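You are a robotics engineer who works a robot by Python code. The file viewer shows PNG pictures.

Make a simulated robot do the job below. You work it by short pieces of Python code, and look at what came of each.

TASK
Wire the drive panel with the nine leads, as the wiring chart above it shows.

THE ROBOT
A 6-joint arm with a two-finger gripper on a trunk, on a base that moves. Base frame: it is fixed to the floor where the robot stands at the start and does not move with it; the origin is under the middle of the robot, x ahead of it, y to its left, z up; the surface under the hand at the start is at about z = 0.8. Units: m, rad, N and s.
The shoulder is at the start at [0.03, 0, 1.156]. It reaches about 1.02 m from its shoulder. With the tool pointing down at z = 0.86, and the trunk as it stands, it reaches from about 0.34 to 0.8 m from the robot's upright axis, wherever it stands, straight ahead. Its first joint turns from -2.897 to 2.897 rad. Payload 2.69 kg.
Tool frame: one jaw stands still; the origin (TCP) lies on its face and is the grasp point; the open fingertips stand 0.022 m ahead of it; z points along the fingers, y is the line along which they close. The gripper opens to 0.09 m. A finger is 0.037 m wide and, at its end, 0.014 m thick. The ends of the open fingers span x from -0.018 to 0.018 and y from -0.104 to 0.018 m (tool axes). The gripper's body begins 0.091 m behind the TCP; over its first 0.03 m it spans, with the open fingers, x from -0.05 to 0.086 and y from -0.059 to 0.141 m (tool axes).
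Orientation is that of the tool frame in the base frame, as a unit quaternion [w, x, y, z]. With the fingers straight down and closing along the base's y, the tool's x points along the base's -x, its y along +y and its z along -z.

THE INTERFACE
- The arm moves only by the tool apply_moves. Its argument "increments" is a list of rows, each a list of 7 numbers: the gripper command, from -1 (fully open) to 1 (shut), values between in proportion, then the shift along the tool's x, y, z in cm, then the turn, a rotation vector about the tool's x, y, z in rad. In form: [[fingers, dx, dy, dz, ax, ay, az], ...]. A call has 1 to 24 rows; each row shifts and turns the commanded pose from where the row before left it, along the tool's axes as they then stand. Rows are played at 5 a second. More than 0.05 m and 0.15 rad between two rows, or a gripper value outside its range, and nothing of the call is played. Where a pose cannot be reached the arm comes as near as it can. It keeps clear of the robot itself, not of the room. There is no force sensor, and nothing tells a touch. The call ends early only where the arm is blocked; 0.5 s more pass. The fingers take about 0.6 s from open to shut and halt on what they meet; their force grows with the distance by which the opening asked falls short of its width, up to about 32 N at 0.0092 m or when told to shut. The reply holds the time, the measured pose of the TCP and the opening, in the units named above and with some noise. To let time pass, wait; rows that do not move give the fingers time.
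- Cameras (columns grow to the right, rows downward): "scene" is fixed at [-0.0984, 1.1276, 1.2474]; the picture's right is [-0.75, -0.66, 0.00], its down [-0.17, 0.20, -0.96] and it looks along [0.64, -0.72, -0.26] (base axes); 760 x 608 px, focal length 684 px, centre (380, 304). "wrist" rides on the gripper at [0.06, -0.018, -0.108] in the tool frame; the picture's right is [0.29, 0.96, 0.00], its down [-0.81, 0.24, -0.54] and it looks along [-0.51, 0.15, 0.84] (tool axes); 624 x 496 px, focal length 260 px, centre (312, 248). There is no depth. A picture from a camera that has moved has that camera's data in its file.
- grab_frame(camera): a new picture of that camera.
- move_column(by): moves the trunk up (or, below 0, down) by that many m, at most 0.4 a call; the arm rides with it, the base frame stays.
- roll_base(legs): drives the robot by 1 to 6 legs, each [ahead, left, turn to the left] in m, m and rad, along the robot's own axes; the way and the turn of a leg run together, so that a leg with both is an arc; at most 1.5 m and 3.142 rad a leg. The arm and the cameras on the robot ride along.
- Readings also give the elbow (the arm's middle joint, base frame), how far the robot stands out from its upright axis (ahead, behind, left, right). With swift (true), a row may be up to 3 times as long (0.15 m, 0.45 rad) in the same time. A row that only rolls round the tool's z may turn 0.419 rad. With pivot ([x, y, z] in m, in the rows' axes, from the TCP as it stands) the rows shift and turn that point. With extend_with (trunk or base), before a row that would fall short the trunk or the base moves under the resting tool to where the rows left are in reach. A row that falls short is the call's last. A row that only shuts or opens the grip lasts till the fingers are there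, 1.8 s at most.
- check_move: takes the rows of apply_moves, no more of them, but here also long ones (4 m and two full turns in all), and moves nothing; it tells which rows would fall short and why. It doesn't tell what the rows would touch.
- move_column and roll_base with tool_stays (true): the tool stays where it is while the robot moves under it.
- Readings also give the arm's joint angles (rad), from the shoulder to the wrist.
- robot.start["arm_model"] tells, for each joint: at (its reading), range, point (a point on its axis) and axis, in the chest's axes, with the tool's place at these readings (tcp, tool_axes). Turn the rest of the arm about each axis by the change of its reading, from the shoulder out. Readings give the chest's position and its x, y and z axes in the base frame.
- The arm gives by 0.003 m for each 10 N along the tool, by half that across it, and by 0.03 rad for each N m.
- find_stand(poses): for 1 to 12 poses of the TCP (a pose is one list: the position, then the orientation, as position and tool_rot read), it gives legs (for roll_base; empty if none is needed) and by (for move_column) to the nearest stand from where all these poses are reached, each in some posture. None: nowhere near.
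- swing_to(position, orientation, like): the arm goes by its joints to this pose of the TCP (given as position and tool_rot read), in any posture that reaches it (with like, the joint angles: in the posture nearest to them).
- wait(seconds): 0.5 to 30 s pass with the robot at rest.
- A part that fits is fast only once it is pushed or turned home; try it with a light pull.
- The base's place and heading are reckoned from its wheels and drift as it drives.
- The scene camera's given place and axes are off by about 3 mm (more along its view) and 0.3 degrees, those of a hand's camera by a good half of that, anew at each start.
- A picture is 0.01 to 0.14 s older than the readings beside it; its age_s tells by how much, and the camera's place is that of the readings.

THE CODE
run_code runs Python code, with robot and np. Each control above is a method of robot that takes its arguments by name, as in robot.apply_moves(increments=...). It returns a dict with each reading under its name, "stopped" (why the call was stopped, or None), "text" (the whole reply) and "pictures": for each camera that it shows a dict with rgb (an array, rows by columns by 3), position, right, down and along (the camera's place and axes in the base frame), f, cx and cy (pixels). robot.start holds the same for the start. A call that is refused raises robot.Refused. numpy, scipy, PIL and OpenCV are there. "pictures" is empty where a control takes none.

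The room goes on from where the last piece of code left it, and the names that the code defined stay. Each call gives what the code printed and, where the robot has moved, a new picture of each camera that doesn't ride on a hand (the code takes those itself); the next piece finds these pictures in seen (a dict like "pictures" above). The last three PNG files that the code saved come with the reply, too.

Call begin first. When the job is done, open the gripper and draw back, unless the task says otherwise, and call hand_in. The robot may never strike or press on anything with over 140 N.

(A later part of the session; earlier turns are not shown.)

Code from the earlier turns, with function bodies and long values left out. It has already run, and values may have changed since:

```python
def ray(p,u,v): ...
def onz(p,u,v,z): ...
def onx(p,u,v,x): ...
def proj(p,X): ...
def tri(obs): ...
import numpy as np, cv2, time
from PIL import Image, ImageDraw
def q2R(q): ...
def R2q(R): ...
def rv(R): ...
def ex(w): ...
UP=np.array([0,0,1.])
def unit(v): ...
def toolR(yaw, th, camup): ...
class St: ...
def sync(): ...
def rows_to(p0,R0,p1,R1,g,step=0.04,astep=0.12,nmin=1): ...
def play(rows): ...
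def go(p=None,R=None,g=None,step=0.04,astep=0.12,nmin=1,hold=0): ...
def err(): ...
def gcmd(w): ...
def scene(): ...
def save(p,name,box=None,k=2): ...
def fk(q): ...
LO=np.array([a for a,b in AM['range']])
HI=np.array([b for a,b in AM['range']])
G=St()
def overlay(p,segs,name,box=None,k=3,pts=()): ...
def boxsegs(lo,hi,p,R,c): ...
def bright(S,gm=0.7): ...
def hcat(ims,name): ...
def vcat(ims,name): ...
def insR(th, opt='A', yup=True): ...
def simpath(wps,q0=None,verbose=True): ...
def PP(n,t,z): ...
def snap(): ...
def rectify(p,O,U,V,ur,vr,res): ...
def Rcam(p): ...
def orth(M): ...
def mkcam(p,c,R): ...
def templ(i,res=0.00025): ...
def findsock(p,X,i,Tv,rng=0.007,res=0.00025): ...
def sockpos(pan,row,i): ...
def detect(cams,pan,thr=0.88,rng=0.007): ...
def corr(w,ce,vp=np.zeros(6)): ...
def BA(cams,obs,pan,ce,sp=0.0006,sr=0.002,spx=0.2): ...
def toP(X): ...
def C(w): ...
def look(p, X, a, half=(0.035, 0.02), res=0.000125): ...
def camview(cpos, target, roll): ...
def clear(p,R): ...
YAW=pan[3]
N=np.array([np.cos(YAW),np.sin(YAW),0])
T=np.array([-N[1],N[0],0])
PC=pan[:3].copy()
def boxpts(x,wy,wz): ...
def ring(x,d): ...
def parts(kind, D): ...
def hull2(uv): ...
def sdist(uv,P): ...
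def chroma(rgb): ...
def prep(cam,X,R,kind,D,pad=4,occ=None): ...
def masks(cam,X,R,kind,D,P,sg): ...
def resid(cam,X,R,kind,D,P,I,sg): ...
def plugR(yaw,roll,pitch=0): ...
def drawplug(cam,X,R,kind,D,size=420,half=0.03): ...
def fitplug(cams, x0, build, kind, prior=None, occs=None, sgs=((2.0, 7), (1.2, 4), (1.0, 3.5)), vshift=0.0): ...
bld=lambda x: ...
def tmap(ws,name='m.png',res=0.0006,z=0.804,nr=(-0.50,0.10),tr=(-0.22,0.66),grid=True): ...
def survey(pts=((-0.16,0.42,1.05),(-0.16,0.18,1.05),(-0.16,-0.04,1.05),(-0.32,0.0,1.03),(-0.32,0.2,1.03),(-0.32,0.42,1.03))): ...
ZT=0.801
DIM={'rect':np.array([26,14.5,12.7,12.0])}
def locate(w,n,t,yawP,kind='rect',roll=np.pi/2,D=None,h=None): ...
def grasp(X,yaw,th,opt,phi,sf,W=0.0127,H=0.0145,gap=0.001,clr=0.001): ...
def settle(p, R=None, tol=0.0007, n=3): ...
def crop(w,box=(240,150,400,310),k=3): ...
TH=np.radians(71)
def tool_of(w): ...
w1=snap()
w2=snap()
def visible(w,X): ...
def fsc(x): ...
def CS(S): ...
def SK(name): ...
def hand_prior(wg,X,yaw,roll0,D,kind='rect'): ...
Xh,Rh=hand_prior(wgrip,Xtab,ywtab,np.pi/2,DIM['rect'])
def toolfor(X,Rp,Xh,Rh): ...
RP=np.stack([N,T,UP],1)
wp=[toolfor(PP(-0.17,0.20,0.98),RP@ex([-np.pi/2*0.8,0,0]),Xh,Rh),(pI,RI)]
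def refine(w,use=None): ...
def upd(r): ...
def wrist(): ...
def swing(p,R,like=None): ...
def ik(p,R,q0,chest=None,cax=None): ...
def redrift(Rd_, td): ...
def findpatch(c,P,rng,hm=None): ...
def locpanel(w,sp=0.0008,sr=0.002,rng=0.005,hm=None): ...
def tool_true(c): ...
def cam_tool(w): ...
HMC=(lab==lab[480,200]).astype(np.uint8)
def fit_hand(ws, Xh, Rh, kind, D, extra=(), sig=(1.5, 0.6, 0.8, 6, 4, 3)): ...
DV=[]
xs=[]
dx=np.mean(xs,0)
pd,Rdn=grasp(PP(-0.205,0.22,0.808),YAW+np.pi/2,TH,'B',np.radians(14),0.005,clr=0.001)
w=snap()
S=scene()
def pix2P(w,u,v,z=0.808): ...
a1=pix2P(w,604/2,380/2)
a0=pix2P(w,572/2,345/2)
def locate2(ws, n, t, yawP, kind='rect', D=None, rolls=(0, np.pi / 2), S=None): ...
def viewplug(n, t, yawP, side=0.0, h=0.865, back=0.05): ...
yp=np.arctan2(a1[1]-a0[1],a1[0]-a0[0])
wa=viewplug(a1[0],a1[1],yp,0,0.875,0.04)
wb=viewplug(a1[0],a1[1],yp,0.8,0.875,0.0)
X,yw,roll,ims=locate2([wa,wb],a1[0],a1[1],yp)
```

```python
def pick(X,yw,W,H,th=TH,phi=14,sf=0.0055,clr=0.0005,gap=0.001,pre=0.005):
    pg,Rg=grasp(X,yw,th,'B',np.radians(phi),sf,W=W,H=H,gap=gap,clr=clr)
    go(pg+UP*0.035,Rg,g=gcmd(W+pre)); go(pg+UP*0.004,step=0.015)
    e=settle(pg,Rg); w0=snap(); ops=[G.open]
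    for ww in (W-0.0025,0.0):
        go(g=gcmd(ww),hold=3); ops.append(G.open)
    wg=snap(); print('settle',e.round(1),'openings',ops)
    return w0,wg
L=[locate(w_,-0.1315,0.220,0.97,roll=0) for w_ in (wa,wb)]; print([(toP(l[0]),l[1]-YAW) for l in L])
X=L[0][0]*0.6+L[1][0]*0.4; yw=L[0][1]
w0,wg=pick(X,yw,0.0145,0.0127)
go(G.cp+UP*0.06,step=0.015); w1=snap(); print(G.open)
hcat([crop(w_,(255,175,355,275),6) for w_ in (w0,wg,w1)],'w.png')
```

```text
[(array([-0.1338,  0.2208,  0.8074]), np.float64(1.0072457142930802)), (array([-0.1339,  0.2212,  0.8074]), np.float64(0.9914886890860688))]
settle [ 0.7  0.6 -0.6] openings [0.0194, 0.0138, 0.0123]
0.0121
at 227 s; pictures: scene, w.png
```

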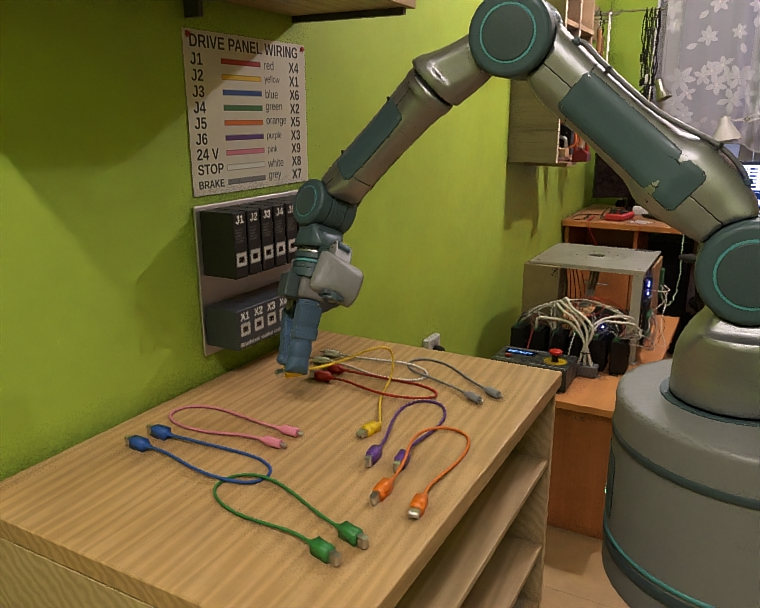

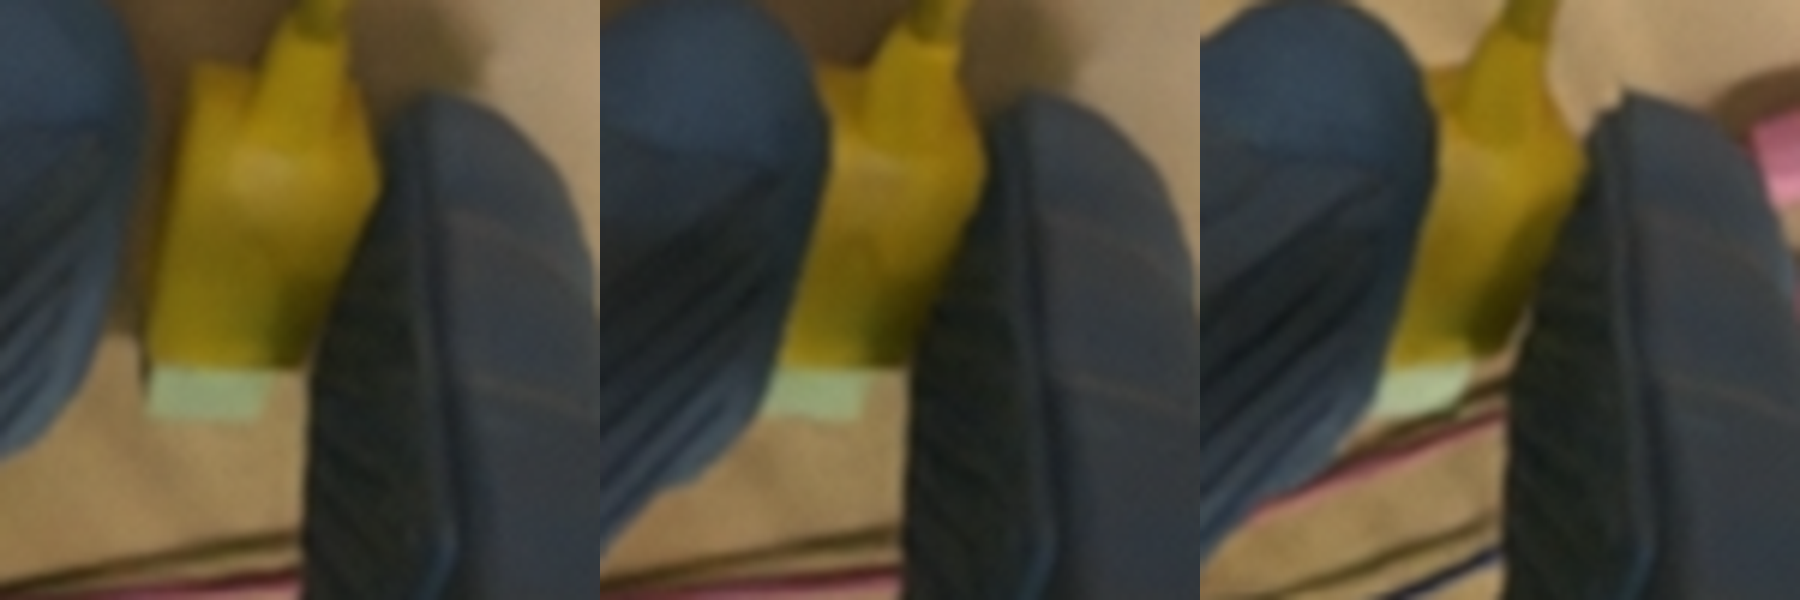

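```python
upd(robot.wait(seconds=3)); w2=snap(); print(G.open)
pd,Rdn=grasp(PP(-0.115,0.215,0.808),YAW+0.5,TH,'B',np.radians(14),0.0055,W=0.0145,H=0.0127,clr=0.002)
go(pd+UP*0.05,Rdn); w3=snap(); print(G.open)
go(pd,step=0.01); go(g=gcmd(0.02),hold=3); go(G.cp+UP*0.05,step=0.02)
hcat([crop(w_,(255,175,355,275),5) for w_ in (w1,w2,w3)],'f.png')
wa=viewplug(-0.115,0.215,0.5,0,0.89,0.04); save(wa,'w.png',(0,0,624,330),1.5)
```

```text
0.0121
0.0121
at 236 s; pictures: scene, f.png, w.png
```

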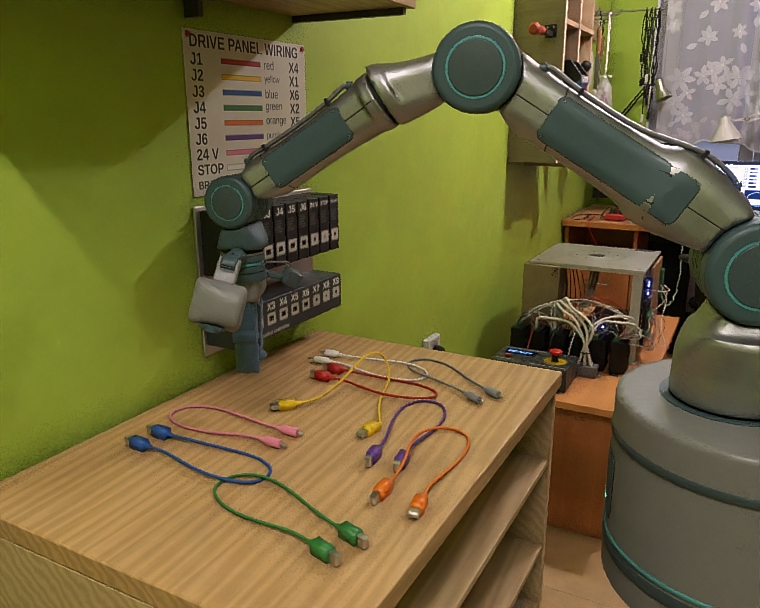

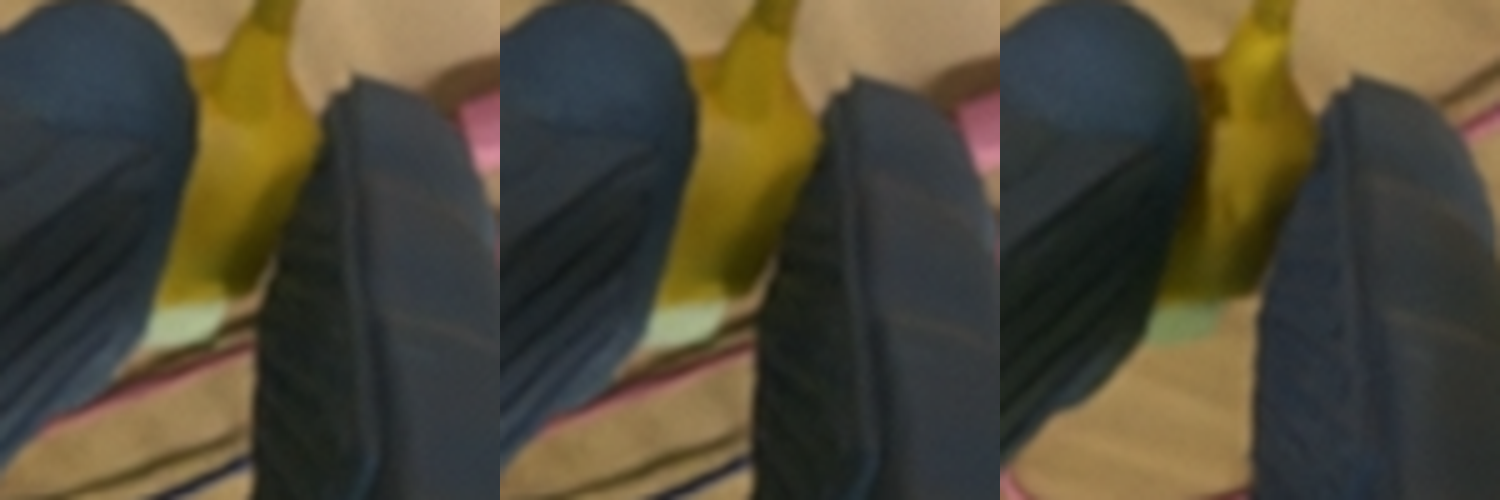

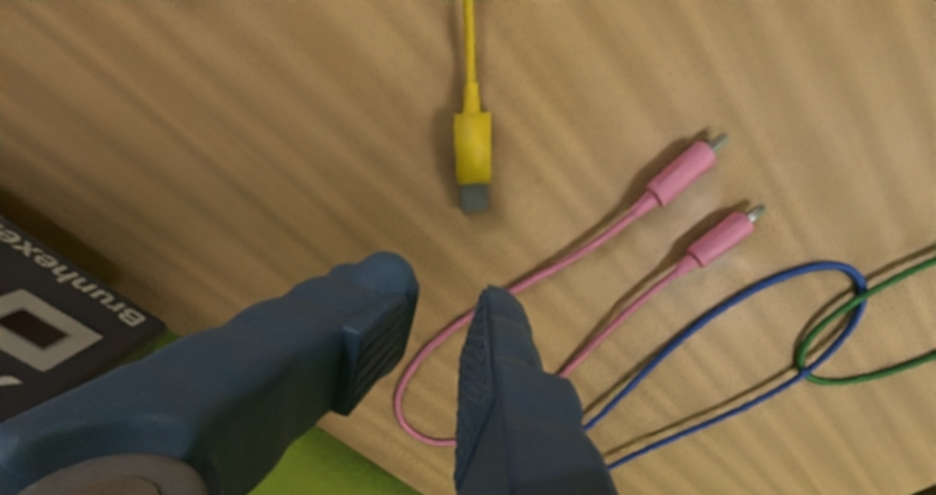

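```python
lib5=r'''
import itertools
def Rz(a): c,s=np.cos(a),np.sin(a); return np.array([[c,-s,0],[s,c,0],[0,0,1.]])
def Ry(a): c,s=np.cos(a),np.sin(a); return np.array([[c,0,s],[0,1.,0],[-s,0,c]])
def wrap(a): return (a+np.pi)%(2*np.pi)-np.pi
def aik(p,R,br,st=None):
    # br: sign of the wrist pitch joint; st: (n,t,chest z) of a stand facing the wall, else the present one
    if st is None: ch,cax=G.chest,G.cax
    else: ch,cax=PP(*st),Rz(YAW)
    w=cax.T@(p-0.238*R[:,2]-ch)-[0.027,0,0]; Rl=cax.T@R
    b=np.arctan2(w[1],w[0]); r=np.hypot(w[0],w[1]); d=np.hypot(r,w[2]); L1,L2=0.4075,0.3766
    c=(d*d-L1*L1-L2*L2)/(2*L1*L2)
    if abs(c)>1: return None
    e=np.arccos(c); a1=np.arctan2(r,w[2])-np.arctan2(L2*np.sin(e),L1+L2*np.cos(e))
    q2=a1-0.0942; q4=a1+e+0.108-q2
    M=(Rz(b)@Ry(q2+q4)).T@Rl
    q6=np.arccos(np.clip(M[2,2],-1,1))*br; q5=np.arctan2(M[1,2]*br,M[0,2]*br); q7=np.arctan2(M[2,1]*br,-M[2,0]*br)
    return np.array([-b,q2,0,q4,q5,q6,q7])
def margin(q):
    if q is None: return -9
    m=np.minimum(q-LO,HI-q); return min(m[0],m[1],m[3]-0.35*(q[3]<1),m[4],m[5],m[6],abs(q[5])-0.1)
def interp(wps,ds=0.02,da=0.06):
    out=[wps[0]]
    for (p0,R0),(p1,R1) in zip(wps[:-1],wps[1:]):
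        w=rv(R0.T@R1); n=int(max(1,np.ceil(np.linalg.norm(w)/da),np.ceil(np.linalg.norm(p1-p0)/ds)))
        out+=[(p0+(p1-p0)*i/n,R0@ex(w*i/n)) for i in range(1,n+1)]
    return out
def pathq(path,br,st=None):
    qs=[aik(p,R,br,st) for p,R in path]; m=min(margin(q) for q in qs)
    if m>-5 and len(qs)>1 and np.abs(np.diff(qs,axis=0)).max()>1.5: m=min(m,-1)
    return m,qs
def gridbox(lo,hi,k=(3,3,3)): return np.array(list(itertools.product(*[np.linspace(a,b,n) for a,b,n in zip(lo,hi,k)])))
_s=np.array([unit(v) for v in itertools.product((-1,0,1),repeat=3) if any(v)])
HAND={'finger':gridbox([-.018,0,-.09],[.018,.018,.022]),'thumb':gridbox([-.02,-.05,-.09],[.02,-.015,.012]),
 'body':gridbox([-.05,-.062,-.17],[.04,.025,-.088]),'cam':gridbox([.05,-.04,-.135],[.088,0,-.10]),'block':gridbox([-.05,.075,-.17],[.035,.141,-.088]),
 'wrist':_s*0.072+[0,0,-0.238]}
def boxdist(Q,lo,hi):
    d=np.maximum(np.array(lo)-Q,Q-np.array(hi)); return np.where(d.max(1)>0,np.linalg.norm(np.maximum(d,0),axis=1),d.max(1))
OBST={'table':([-.465,-.155,0],[.06,.605,.801]),'wall':([.06,-2,0],[1,2,3]),'panel':([0,-.165,.86],[.07,.165,1.095]),'shelf':([-.22,-.3,1.36],[.07,.45,1.5])}
PLUGGED={}
def clearance(path,skip=()):
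    best=(9,'')
    ob=dict(OBST)
    for nm in PLUGGED:
        s=toP(SK(nm)); ob[nm]=([-.04,s[1]-.008,s[2]-.007],[0,s[1]+.008,s[2]+.007])
    for h,P in HAND.items():
        if h in skip: continue
        Q=toP(np.concatenate([p+P@R.T for p,R in path]))
        for o,(lo,hi) in ob.items():
            d=boxdist(Q,lo,hi).min()
            if d<best[0]: best=(round(float(d),4),h+'/'+o)
    return best
def follow(path,g=None):
    g=G.g if g is None else g; rows=[]; p0,R0=G.cp,G.cR
    for p,R in path:
        if np.linalg.norm(p-p0)<1e-7 and np.linalg.norm(rv(R0.T@R))<1e-7: continue
        rows+=rows_to(p0,R0,p,R,g,0.045,0.14); p0,R0=p,R
    return play(rows)
def stand():
    c=toP(G.chest); return c
def base_to(n,t,zc=None,stay=False):
    if zc is not None and abs(zc-G.chest[2])>0.015:
        upd(robot.move_column(by=float(zc-G.chest[2]),tool_stays=stay))
        if not stay: sync()
    d=PP(n,t,G.chest[2])-G.chest
    if np.linalg.norm(d)>0.015:
        d=G.cax.T@d; r=upd(robot.roll_base(legs=[[float(d[0]),float(d[1]),0.0]],tool_stays=stay))
        if r['stopped']: print(r['text'])
        if not stay or r['stopped']: sync()
'''
open('lib5.py','w').write(lib5); exec(lib5)
print(G.q,aik(G.p,G.R,1),stand())
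X,yw,im,rms=locate(wa,*pix2P(wa,472/1.5,183/1.5)[:2],0.75,roll=0); print(toP(X),yw-YAW); im.save('f.png')
THA=np.radians(24)
pg,Rg=grasp(X,yw,THA,'A',np.radians(3),0.0055,W=0.0145,H=0.0127,clr=0.0005)
print(clearance([(pg,Rg)],skip=('finger','thumb')))
Xh_=Rg.T@(X-pg); Rh_=Rg.T@plugR(yw,0)
pI,RI=toolfor(SK('X1')-N*0.005,RP,Xh_,Rh_)
for st in ((-0.78,0.08,1.07),(-0.8,0.25,1.07),(-0.8,0.32,1.07),(-0.8,0.32,1.16)):
    for br in (1,-1):
        m,qs=pathq(interp([(pg,Rg),(pg+UP*0.1,Rg),(pI-N*0.05,RI),(pI,RI)]),br,st); print(st,br,round(m,2),qs[0].round(2),qs[-1].round(2))
```

```text
[-0.253  0.867  0.     1.274  0.003  1.    -0.26 ] [-0.2507  0.8825  0.      1.2536  0.0029  1.005  -0.2594] [-0.7676  0.0817  1.0681]
[-0.1184  0.2145  0.8074] 0.831856269638868
(0.0127, 'body/table')
(-0.78, 0.08, 1.07) 1 -1 [0.09 0.94 0.   1.97 2.14 1.02 0.16] [-0.12  0.78  0.    1.91 -2.94  0.71 -0.15]
(-0.78, 0.08, 1.07) -1 -1 [ 0.09  0.94  0.    1.97 -1.   -1.02 -2.98] [-0.12  0.78  0.    1.91  0.2  -0.71  2.99]
(-0.8, 0.25, 1.07) 1 -0.01 [0.41 1.   0.   1.76 1.74 1.05 0.36] [0.2  0.82 0.   1.82 2.87 0.66 0.08]
(-0.8, 0.25, 1.07) -1 -0.08 [ 0.41  1.    0.    1.76 -1.41 -1.05 -2.79] [ 0.2   0.82  0.    1.82 -0.27 -0.66 -3.06]
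(-0.8, 0.32, 1.07) 1 0.18 [0.52 1.04 0.   1.64 1.59 1.09 0.45] [0.33 0.85 0.   1.75 2.67 0.65 0.2 ]
(-0.8, 0.32, 1.07) -1 0.01 [ 0.52  1.04  0.    1.64 -1.55 -1.09 -2.7 ] [ 0.33  0.85  0.    1.75 -0.47 -0.65 -2.94]
(-0.8, 0.32, 1.16) 1 0.12 [0.52 1.24 0.   1.53 1.63 1.1  0.36] [0.33 1.03 0.   1.69 2.73 0.76 0.12]
(-0.8, 0.32, 1.16) -1 -0.07 [ 0.52  1.24  0.    1.53 -1.51 -1.1  -2.79] [ 0.33  1.03  0.    1.69 -0.41 -0.76 -3.02]
at 236 s; pictures: f.png
```

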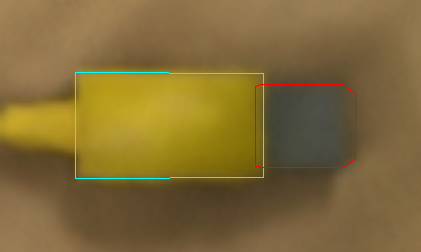

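```python
THA=np.radians(25)
go(PP(-0.22,0.18,1.05),toolR(YAW+0.3,np.pi/2,False))
base_to(-0.80,0.32); print(stand())
pg,Rg=grasp(X,yw,THA,'A',np.radians(3),0.0055,W=0.0145,H=0.0127,clr=0.0005)
pp=pg+UP*0.2-N*0.05; swing(pp,Rg,aik(pp,Rg,1)); print(G.q)
go(pg+UP*0.10,Rg,g=gcmd(0.035)); wa=snap()
go(pg+UP*0.035,Rg,step=0.02); wb=snap()
hcat([Image.fromarray(w_['rgb'][0:330,100:540]).resize((880,660),Image.LANCZOS) for w_ in (wa,wb)],'w.png')
```

```text
[-0.7981  0.3166  1.0686]
[0.553 0.56  0.    1.88  1.424 1.114 0.719]
at 245 s; pictures: scene, w.png
```

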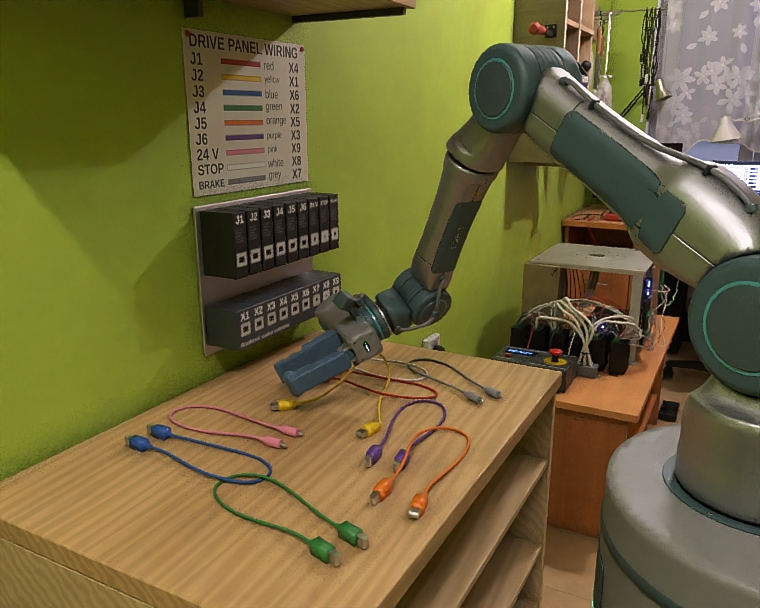

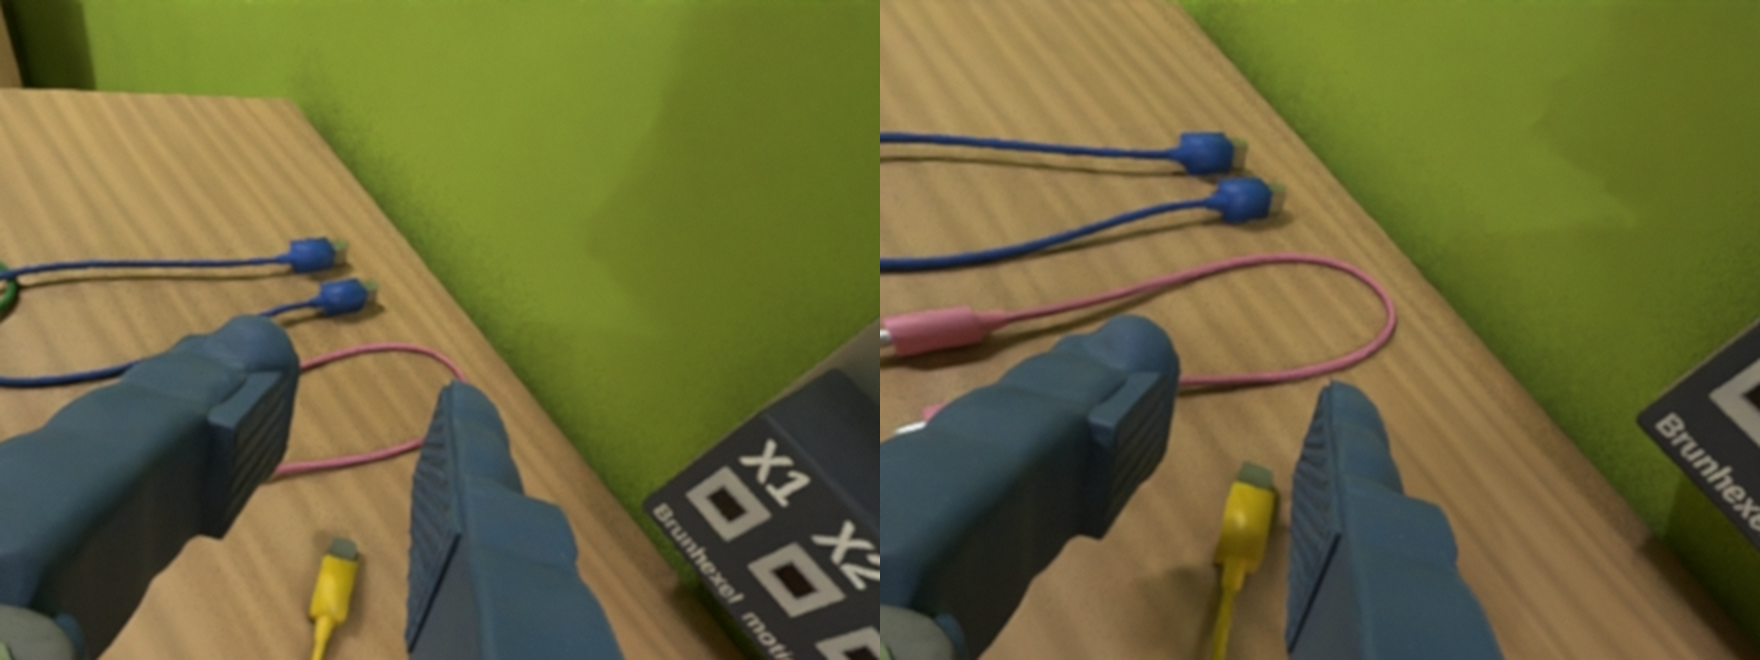

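```python
def jawmask(op):
    # jaws' mask for an opening, from the mask at 11 mm
    fx=HMC.copy(); mv=HMC.copy(); yy,xx=np.mgrid[0:496,0:624]
    ismv=(xx<302)&(yy<300); fx[ismv]=0; mv[~ismv]=0; d=(op-0.011)*1000
    mv=cv2.warpAffine(mv,np.float32([[1,0,-1.98*d],[0,1,-0.8*d]]),(624,496),borderMode=cv2.BORDER_REPLICATE)
    return cv2.dilate(fx|mv,np.ones((4,4),np.uint8))>0
def track(w,X,yw,kind,roll,D=None,wide=True):
    D=DIM[kind] if D is None else D; c=C(w); h=(D[1] if (kind!='rect' or abs(np.sin(roll))>0.7) else D[2])/2000
    b=lambda v:(np.r_[v[:2]/1000,ZT+h],plugR(v[2]/100,roll),D)
    xx,cs,rms,_=fitplug([c],np.r_[X[:2]*1000,yw*100],b,kind,occs=[jawmask(w['open'])],sgs=((3,10),(2,6),(1.0,3.5)) if wide else ((2,6),(1.0,3.5)))
    X_,R,_=b(xx); return X_,xx[2]/100,drawplug(c,X_,R,kind,D),rms
ims=[]
for w_ in (wa,wb):
    X,yw,im,rms=track(w_,X,yw,'rect',0); ims.append(im); print(toP(X),yw-YAW,rms)
for dz in (0.015,0.004):
    pg,Rg=grasp(X,yw,THA,'A',np.radians(3),0.0055,W=0.0145,H=0.0127,clr=0.0005,gap=0.002)
    go(pg+UP*dz,Rg,g=gcmd(0.028),step=0.01); w_=snap(); X,yw,im,rms=track(w_,X,yw,'rect',0); ims.append(im); print(toP(X),yw-YAW,rms,err())
hcat(ims,'f.png'); save(w_,'w.png',(150,100,470,380),3)
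```

```text
[-0.115   0.2146  0.8074] 0.8368894051687299 0.26422858662331494
[-0.1153  0.2136  0.8074] 0.8309011674375917 0.2611686668885719
[-0.1159  0.2134  0.8074] 0.8205711996166345 0.22132856220982233 meas-cmd mm [-0.2  0.4  1.4] mrad [ 4.4  2.6 -0.2]
[-0.1178  0.2141  0.8074] 0.8349740137452997 0.2507421800050589 meas-cmd mm [-0.2 -0.   0. ] mrad [3.4 4.2 2.2]
at 247 s; pictures: scene, f.png, w.png
```

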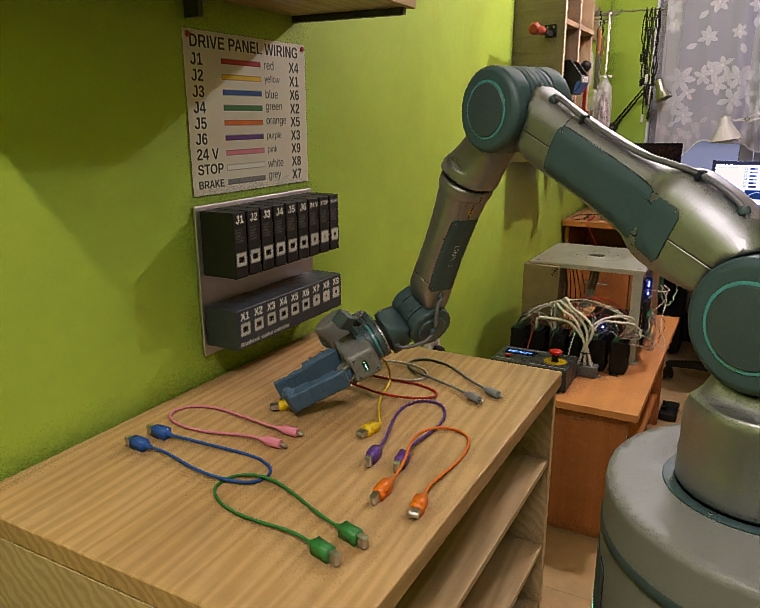

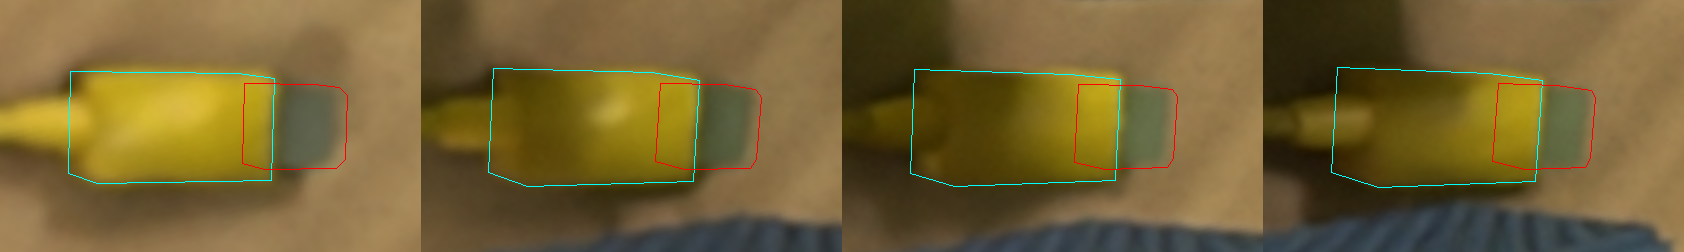

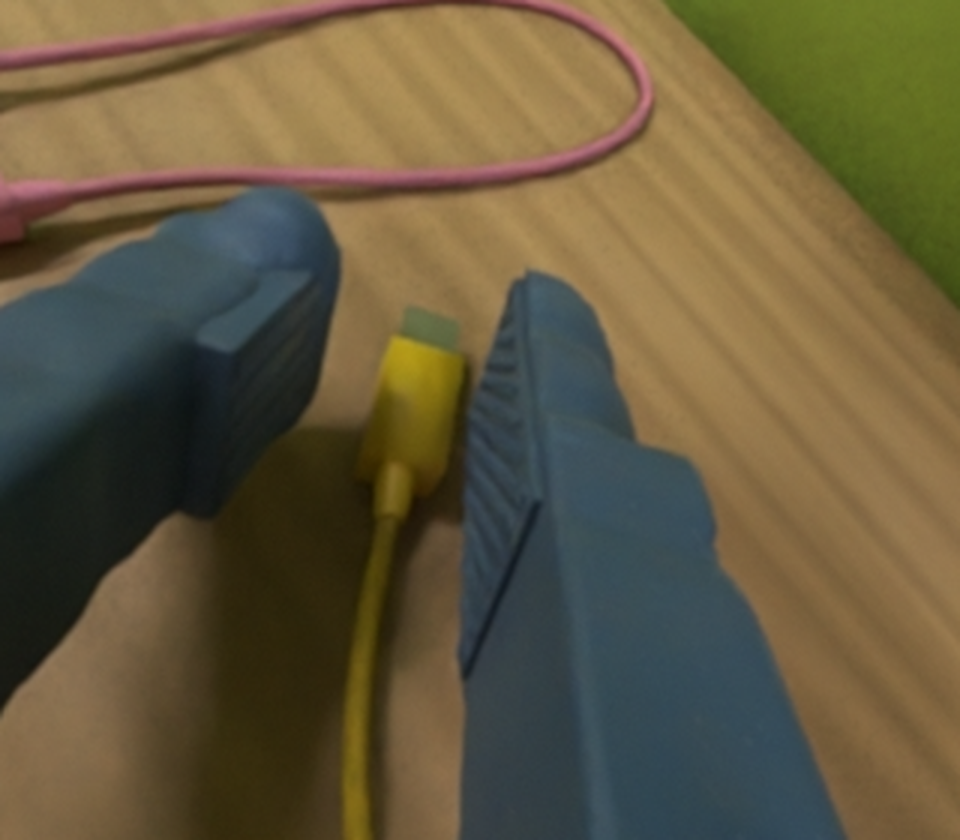

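```python
DIM['rect']=np.array([26,14.5,12.7,12.3])
X=(X+PP(-0.1158,0.2136,0.8074))/2
pg,Rg=grasp(X,yw,THA,'A',np.radians(3),0.005,W=0.0145,H=0.0127,clr=0.0005,gap=0.001)
go(g=gcmd(0.02)); print(settle(pg,Rg)); w0=snap()
for ww in (0.012,0):
    go(g=gcmd(ww),hold=3); print(G.open,err())
wg=snap(); go(G.cp+UP*0.06,step=0.015); w1=snap(); print(G.open)
hcat([crop(w_,(250,190,350,290),6) for w_ in (w0,wg,w1)],'w.png'); S=scene(); save(bright(S),'s.png',(240,310,360,410),7)
```

```text
[-0.4717  0.34   -0.576 ]
0.0144 meas-cmd mm [-0.1  0.4 -1. ] mrad [-4.   2.8 -4.1]
0.0135 meas-cmd mm [-0.4  0.6 -1. ] mrad [ 1.2  2.6 -3.3]
0.0135
at 252 s; pictures: scene, w.png, s.png
```

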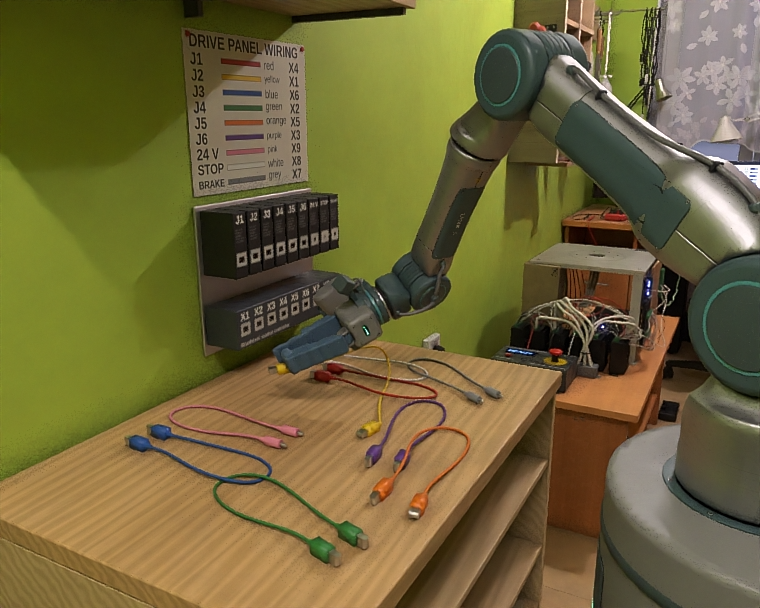

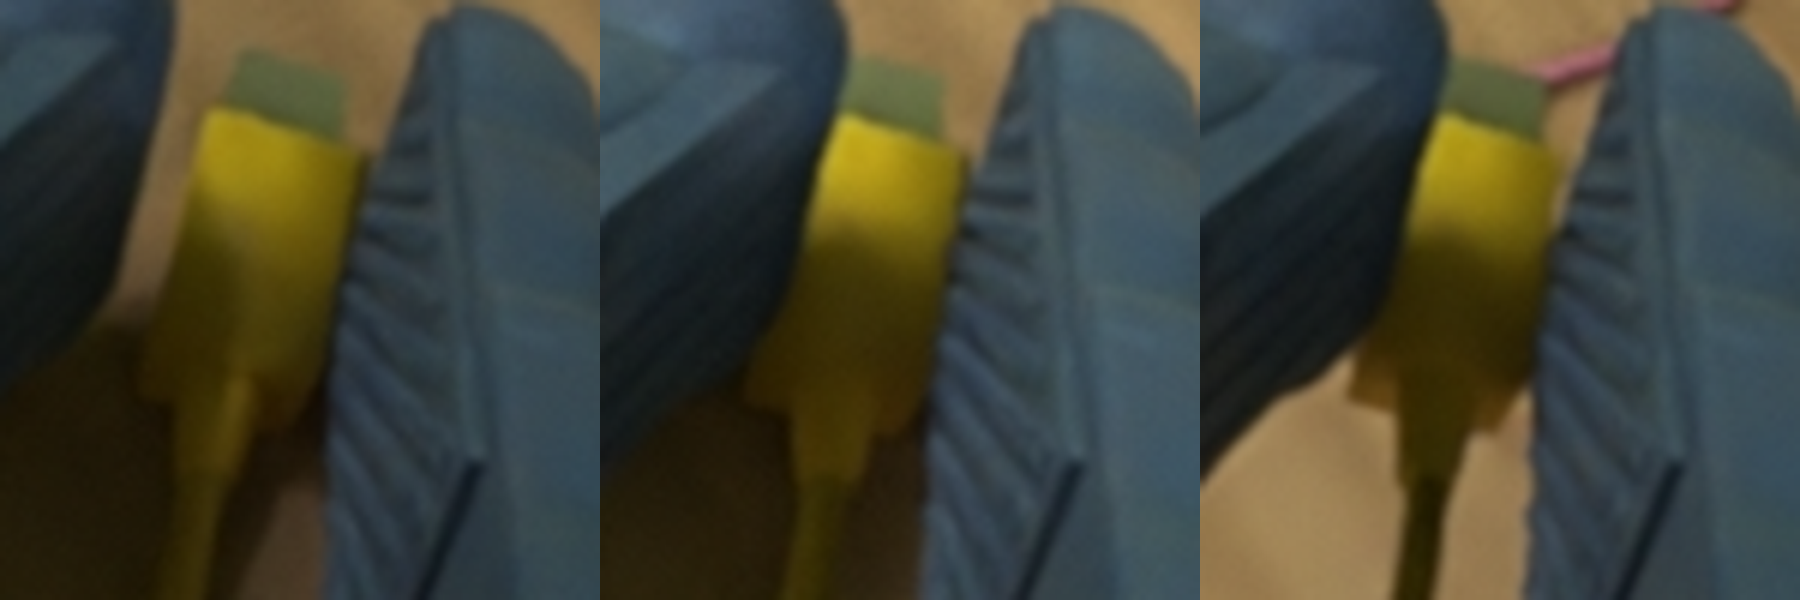

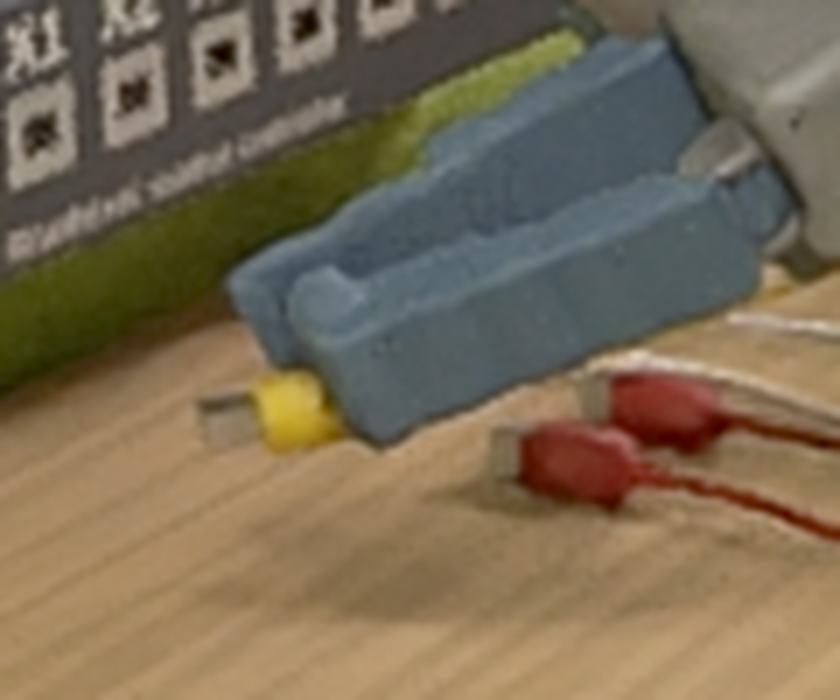

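```python
def hand_prior2(wg,X,yaw,roll,D,kind='rect'):
    tp,tR=tool_of(wg); Rh=tR.T@plugR(yaw,roll); a=Rh[:,0].copy(); a[1]=0; a=unit(a)
    Rh=ex(np.cross(Rh[:,0],a))@Rh; Xh=tR.T@(X-tp)
    thick=(D[2] if (kind=='rect' and abs(np.sin(roll))>0.7) else D[1])/1000
    Xh[1]=-thick/2+0.0003
    return Xh,Rh
def fit_hand(ws,Xh,Rh,kind,D,sig=(1.5,0.5,0.35,3,2,1.0),wt=2.5):
    a=Rh[:,0]; yv=np.array([0,1.,0]); pr=np.cross(a,yv); B=np.stack([a,yv,pr],1); Bw=np.stack([a,pr,yv],1); c0=Xh-a*0.018
    def b(x):
        dR=ex(Bw@x[3:6]/100); return c0+B@x[:3]/1000+dR@(Xh-c0),dR@Rh,D
    cams=[cam_tool(w) for w in ws]; occ=[jawmask(w['open']) for w in ws]
    x,cs,rms,_=fitplug(cams,np.zeros(6),b,kind,prior=lambda x:np.repeat(x/np.array(sig),9)*wt/3*np.sqrt(len(ws)),occs=occ,sgs=((1.6,5),(1.0,3.5)))
    X,R,_=b(x); return X,R,x,[drawplug(c,X,R,kind,D,500) for c in cams]
Xh0,Rh0=hand_prior2(wg,X,yw,0,DIM['rect']); print(Xh0*1000)
Xh,Rh,x,ims=fit_hand([w1],Xh0,Rh0,'rect',DIM['rect']); print(x.round(2),Xh*1000)
def pose_at(sock,depth,Xh,Rh,Ln,Rp=None,off=(0,0)):
    # depth: how far the tip is inside the face
    Rp=RP if Rp is None else Rp
    return toolfor(SK(sock)+N*(depth-Ln/1000)+T*off[0]+UP*off[1],Rp,Xh,Rh)
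p1,R1=pose_at('X1',-0.03,Xh,Rh,12.3)
path=interp([(G.cp,G.cR),(p1-N*0.05,R1),(p1,R1)],0.03,0.1); print(pathq(path,1)[0],clearance(path))
follow(path); DV=[snap()]
go(*pose_at('X1',-0.015,Xh,Rh,12.3),step=0.01); DV.append(snap())
for w_ in DV:
    c,x,k,rms=locpanel(w_,0.004,0.002,0.008,jawmask(w_['open'])); print((x*1000).round(2),k,round(rms,3))
hcat(ims,'f.png'); save(DV[-1],'w.png',None,1.8)
```

```text
[-8.3126 -6.95   28.5714]
[ 1.41 -0.68  0.14 -1.78 -2.25 -0.44] [-7.9171 -8.0306 29.9328]
0.1445787018635527 (0.0388, 'finger/panel')
[-1.82  3.15  0.68 -2.01 -0.64  1.84] 17 0.069
[-2.19  2.74 -0.56 -0.82  0.13  1.71] 15 0.063
at 255 s; pictures: scene, f.png, w.png
```

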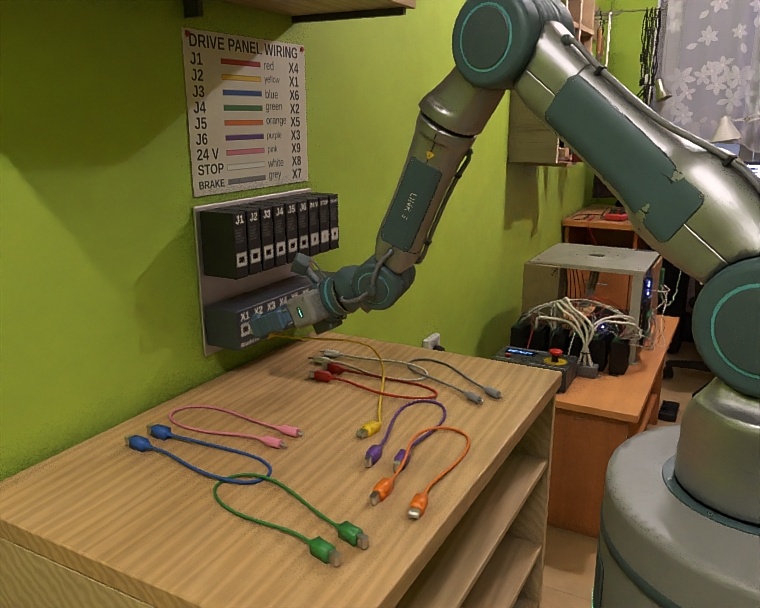

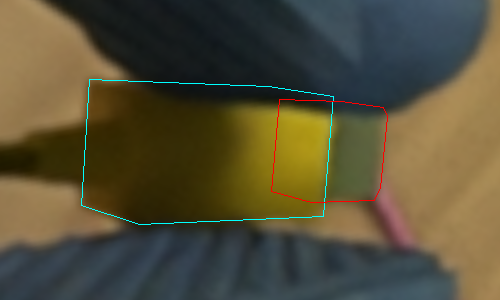

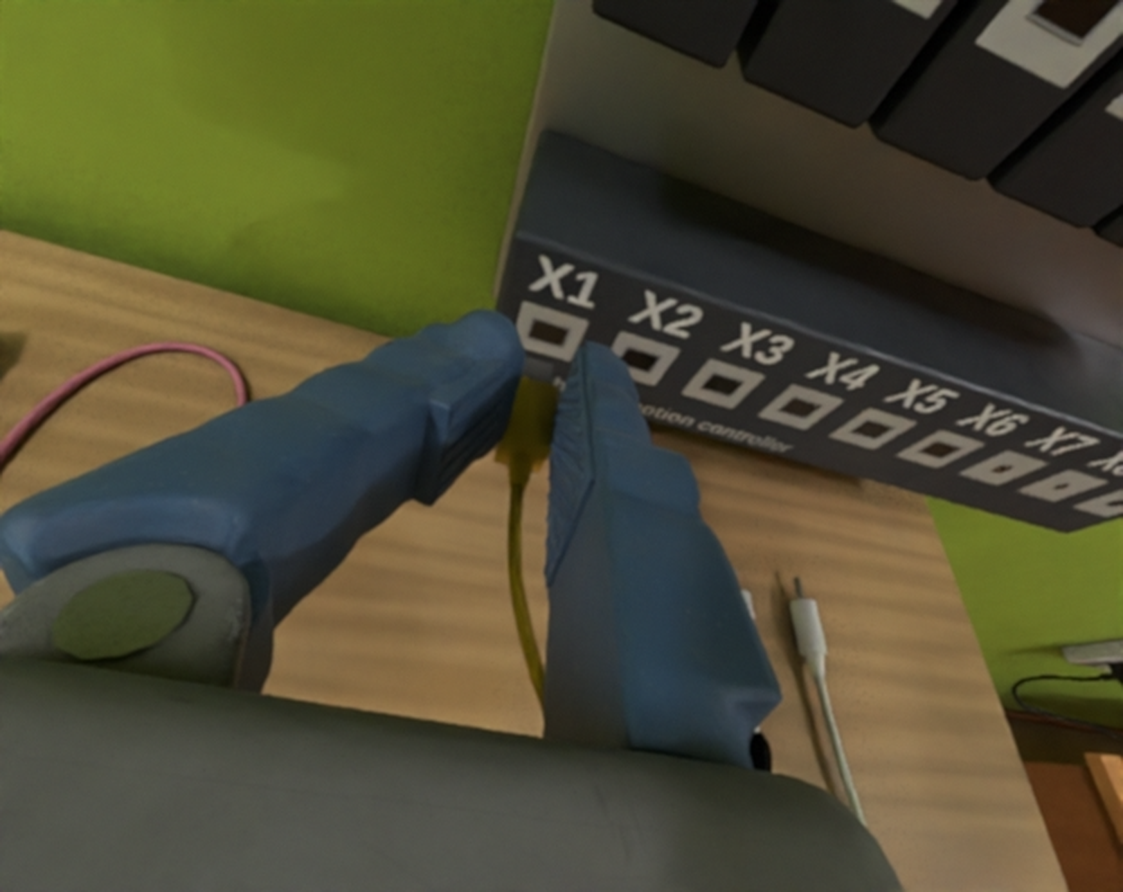

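```python
H=St()
def sethand(Xh,Rh,kind,D,sock,Rp=None):
    H.X=Xh;H.R=Rh;H.kind=kind;H.D=D;H.sock=sock;H.Rp=RP if Rp is None else Rp
def see(sp=0.002,fix=False):
    w=snap(); c,x,k,rms=locpanel(w,sp,0.002,0.006,jawmask(w['open'])); tp,tR=tool_true(c)
    tip=tp+tR@(H.X+H.R[:,0]*H.D[3]/1000); d=tip-SK(H.sock); e=np.array([d@N,d@T,d[2]])*1000
    lag=tp-G.cp; lag=np.array([lag@N,lag@T,lag[2]])*1000; rot=rv(tR@H.R@H.Rp.T); rot=np.array([rot@N,rot@T,rot[2]])
    H.w=w;H.c=c;H.tp=tp;H.tR=tR;H.e=e;H.lag=lag;H.rot=rot;H.k=k;H.x=x
    if fix and k>=4: redrift(np.eye(3),np.r_[x[:2],0]); H.lag=lag-np.array([x[:3]@N,x[:3]@T,0])*1000
    return 'tip %s lag %s rot %s k %d rms %.2f open %.4f'%(e.round(1),H.lag.round(1),(rot*1000).round(0),k,rms,G.open)
def nudge(dn=0,dt=0,dz=0,step=0.002,g=None): go(G.cp+(N*dn+T*dt+UP*dz)/1000,step=step,g=g)
def servo(depth,tol=0.45,n=5,off=(0,0)):
    for i in range(n):
        s=see(); e=H.e-[depth,off[0],off[1]]
        if max(abs(e[1]),abs(e[2]))<tol and abs(e[0])<1.2: break
        nudge(*(-0.8*e))
    else: s=see()
    print(i,s)
def zoom(w=None,k=5): return crop(H.w if w is None else w,(255,165,345,275),k)
sethand(Xh,Rh,'rect',DIM['rect'],'X1')
print(see(0.004,True)); go(*pose_at('X1',-0.004,Xh,Rh,12.3),step=0.005); servo(-3)
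ims=[zoom()]; S=scene(); sims=[crop(bright(S),(225,305,285,350),8)]
for i in range(3):
    nudge(2.5); print(see()); ims.append(zoom()); sims.append(crop(bright(scene()),(225,305,285,350),8))
    if H.lag[0]<-2.5: break
vcat([hcat(ims,None),hcat(sims,None)],'w.png')
```

```text
tip [-15.9   2.2  -0.7] lag [ 0.6 -1.  -0.8] rot [-1. -2. -0.] k 15 rms 0.06 open 0.0135
2 tip [-3.  -0.4  0.3] lag [-0.1 -1.  -1.1] rot [-0. -2.  0.] k 10 rms 0.07 open 0.0135
tip [-0.4  0.2  1.2] lag [-0.  -0.4 -0.2] rot [-1. -4.  0.] k 10 rms 0.07 open 0.0135
tip [1.3 0.2 0.4] lag [-0.8 -0.3 -1. ] rot [-1. -2. -1.] k 10 rms 0.07 open 0.0135
tip [2.6 0.  0.4] lag [-1.9 -0.5 -1. ] rot [-2. -1.  0.] k 10 rms 0.08 open 0.0135
at 259 s; pictures: scene, w.png
```

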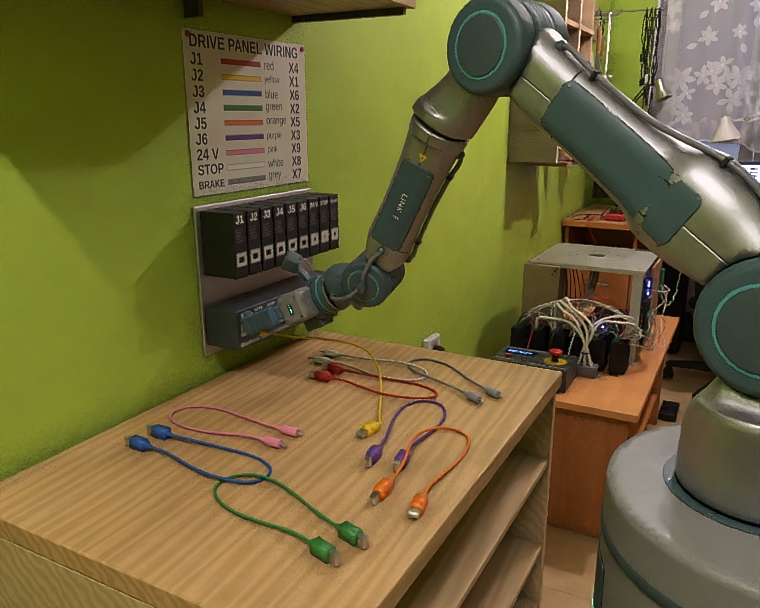

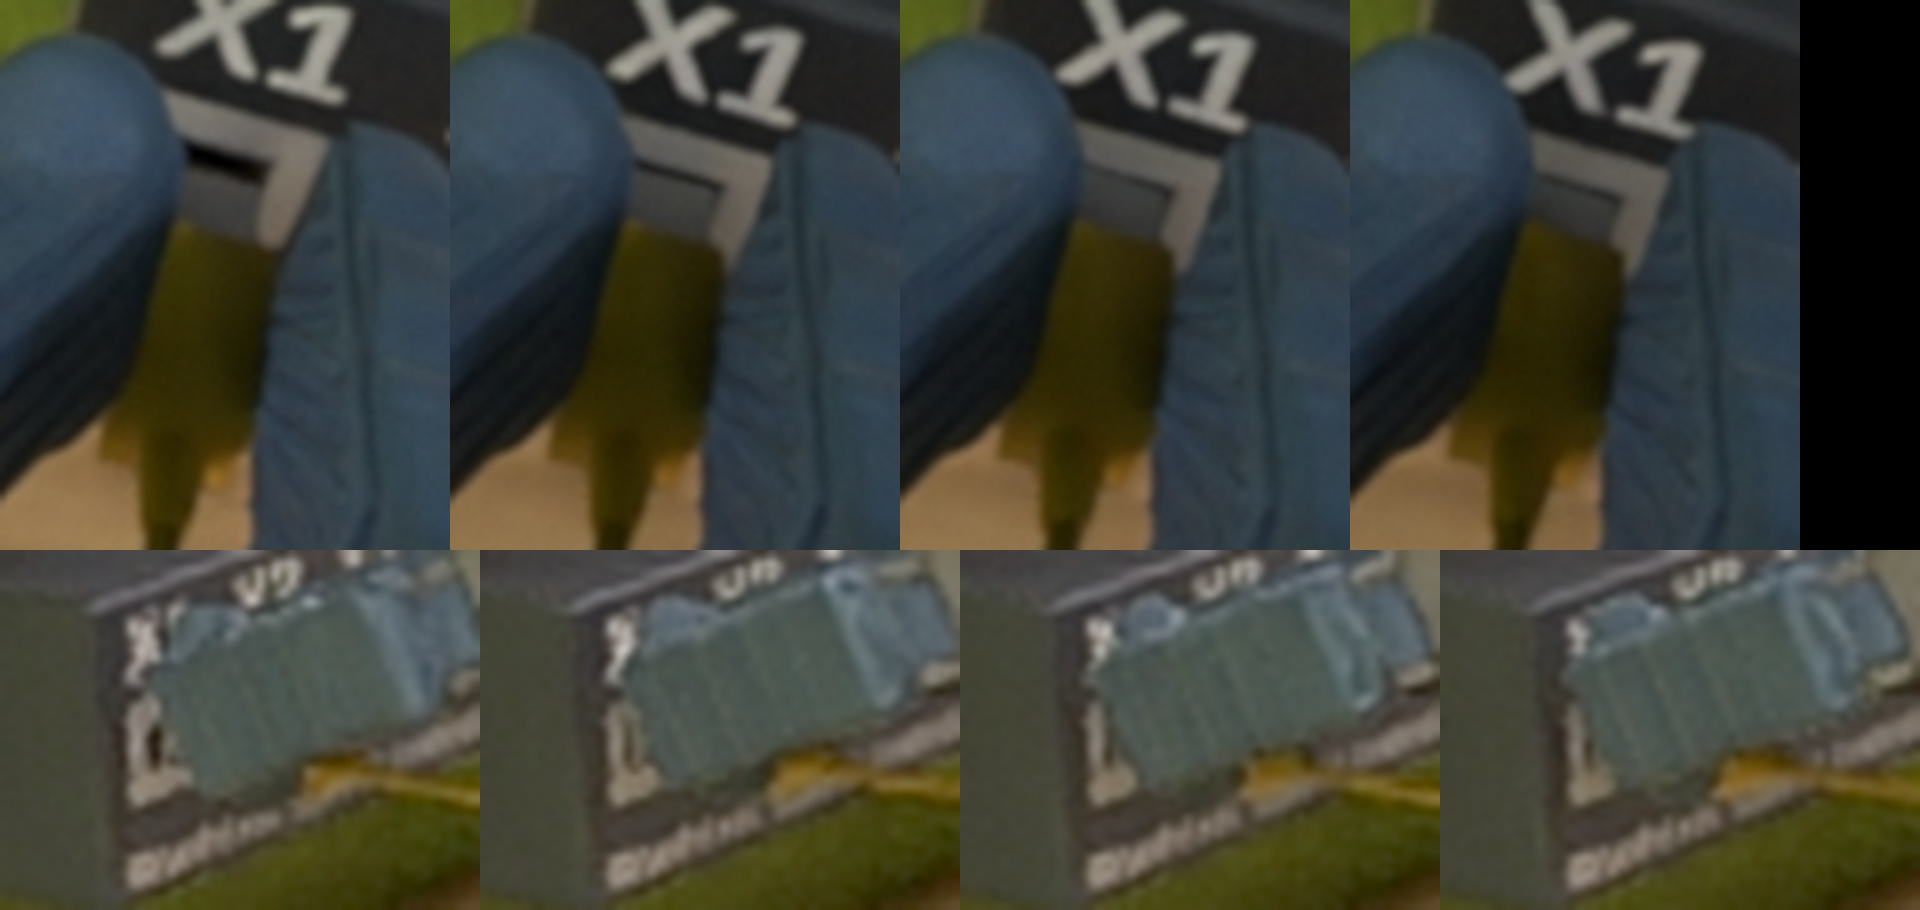

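```python
def corner(): return ((H.tp+np.array([[0.018,0,0.022],[-0.018,0,0.022]])@H.tR.T-PC)@N).max()*1000
ims=[]
for i in range(4):
    nudge(1.5); print(see(),'corner %.1f'%corner()); ims.append(zoom())
    if H.lag[0]<-4.5 or corner()>-0.5: break
hcat(ims,'w.png')
```

```text
tip [ 3.7 -0.   0.4] lag [-2.3 -0.6 -0.9] rot [-2. -1.  0.] k 10 rms 0.06 open 0.0135 corner -5.1
tip [5.5 0.1 0.4] lag [-2.  -0.5 -0.9] rot [-2.  2. -1.] k 9 rms 0.07 open 0.0135 corner -3.2
tip [6.3 0.1 0.3] lag [-2.7 -0.4 -1. ] rot [-1. -0.  0.] k 9 rms 0.07 open 0.0135 corner -2.5
tip [7.  0.3 0.5] lag [-3.5 -0.4 -0.7] rot [0. 4. 2.] k 9 rms 0.06 open 0.0135 corner -1.7
at 261 s; pictures: scene, w.png
```

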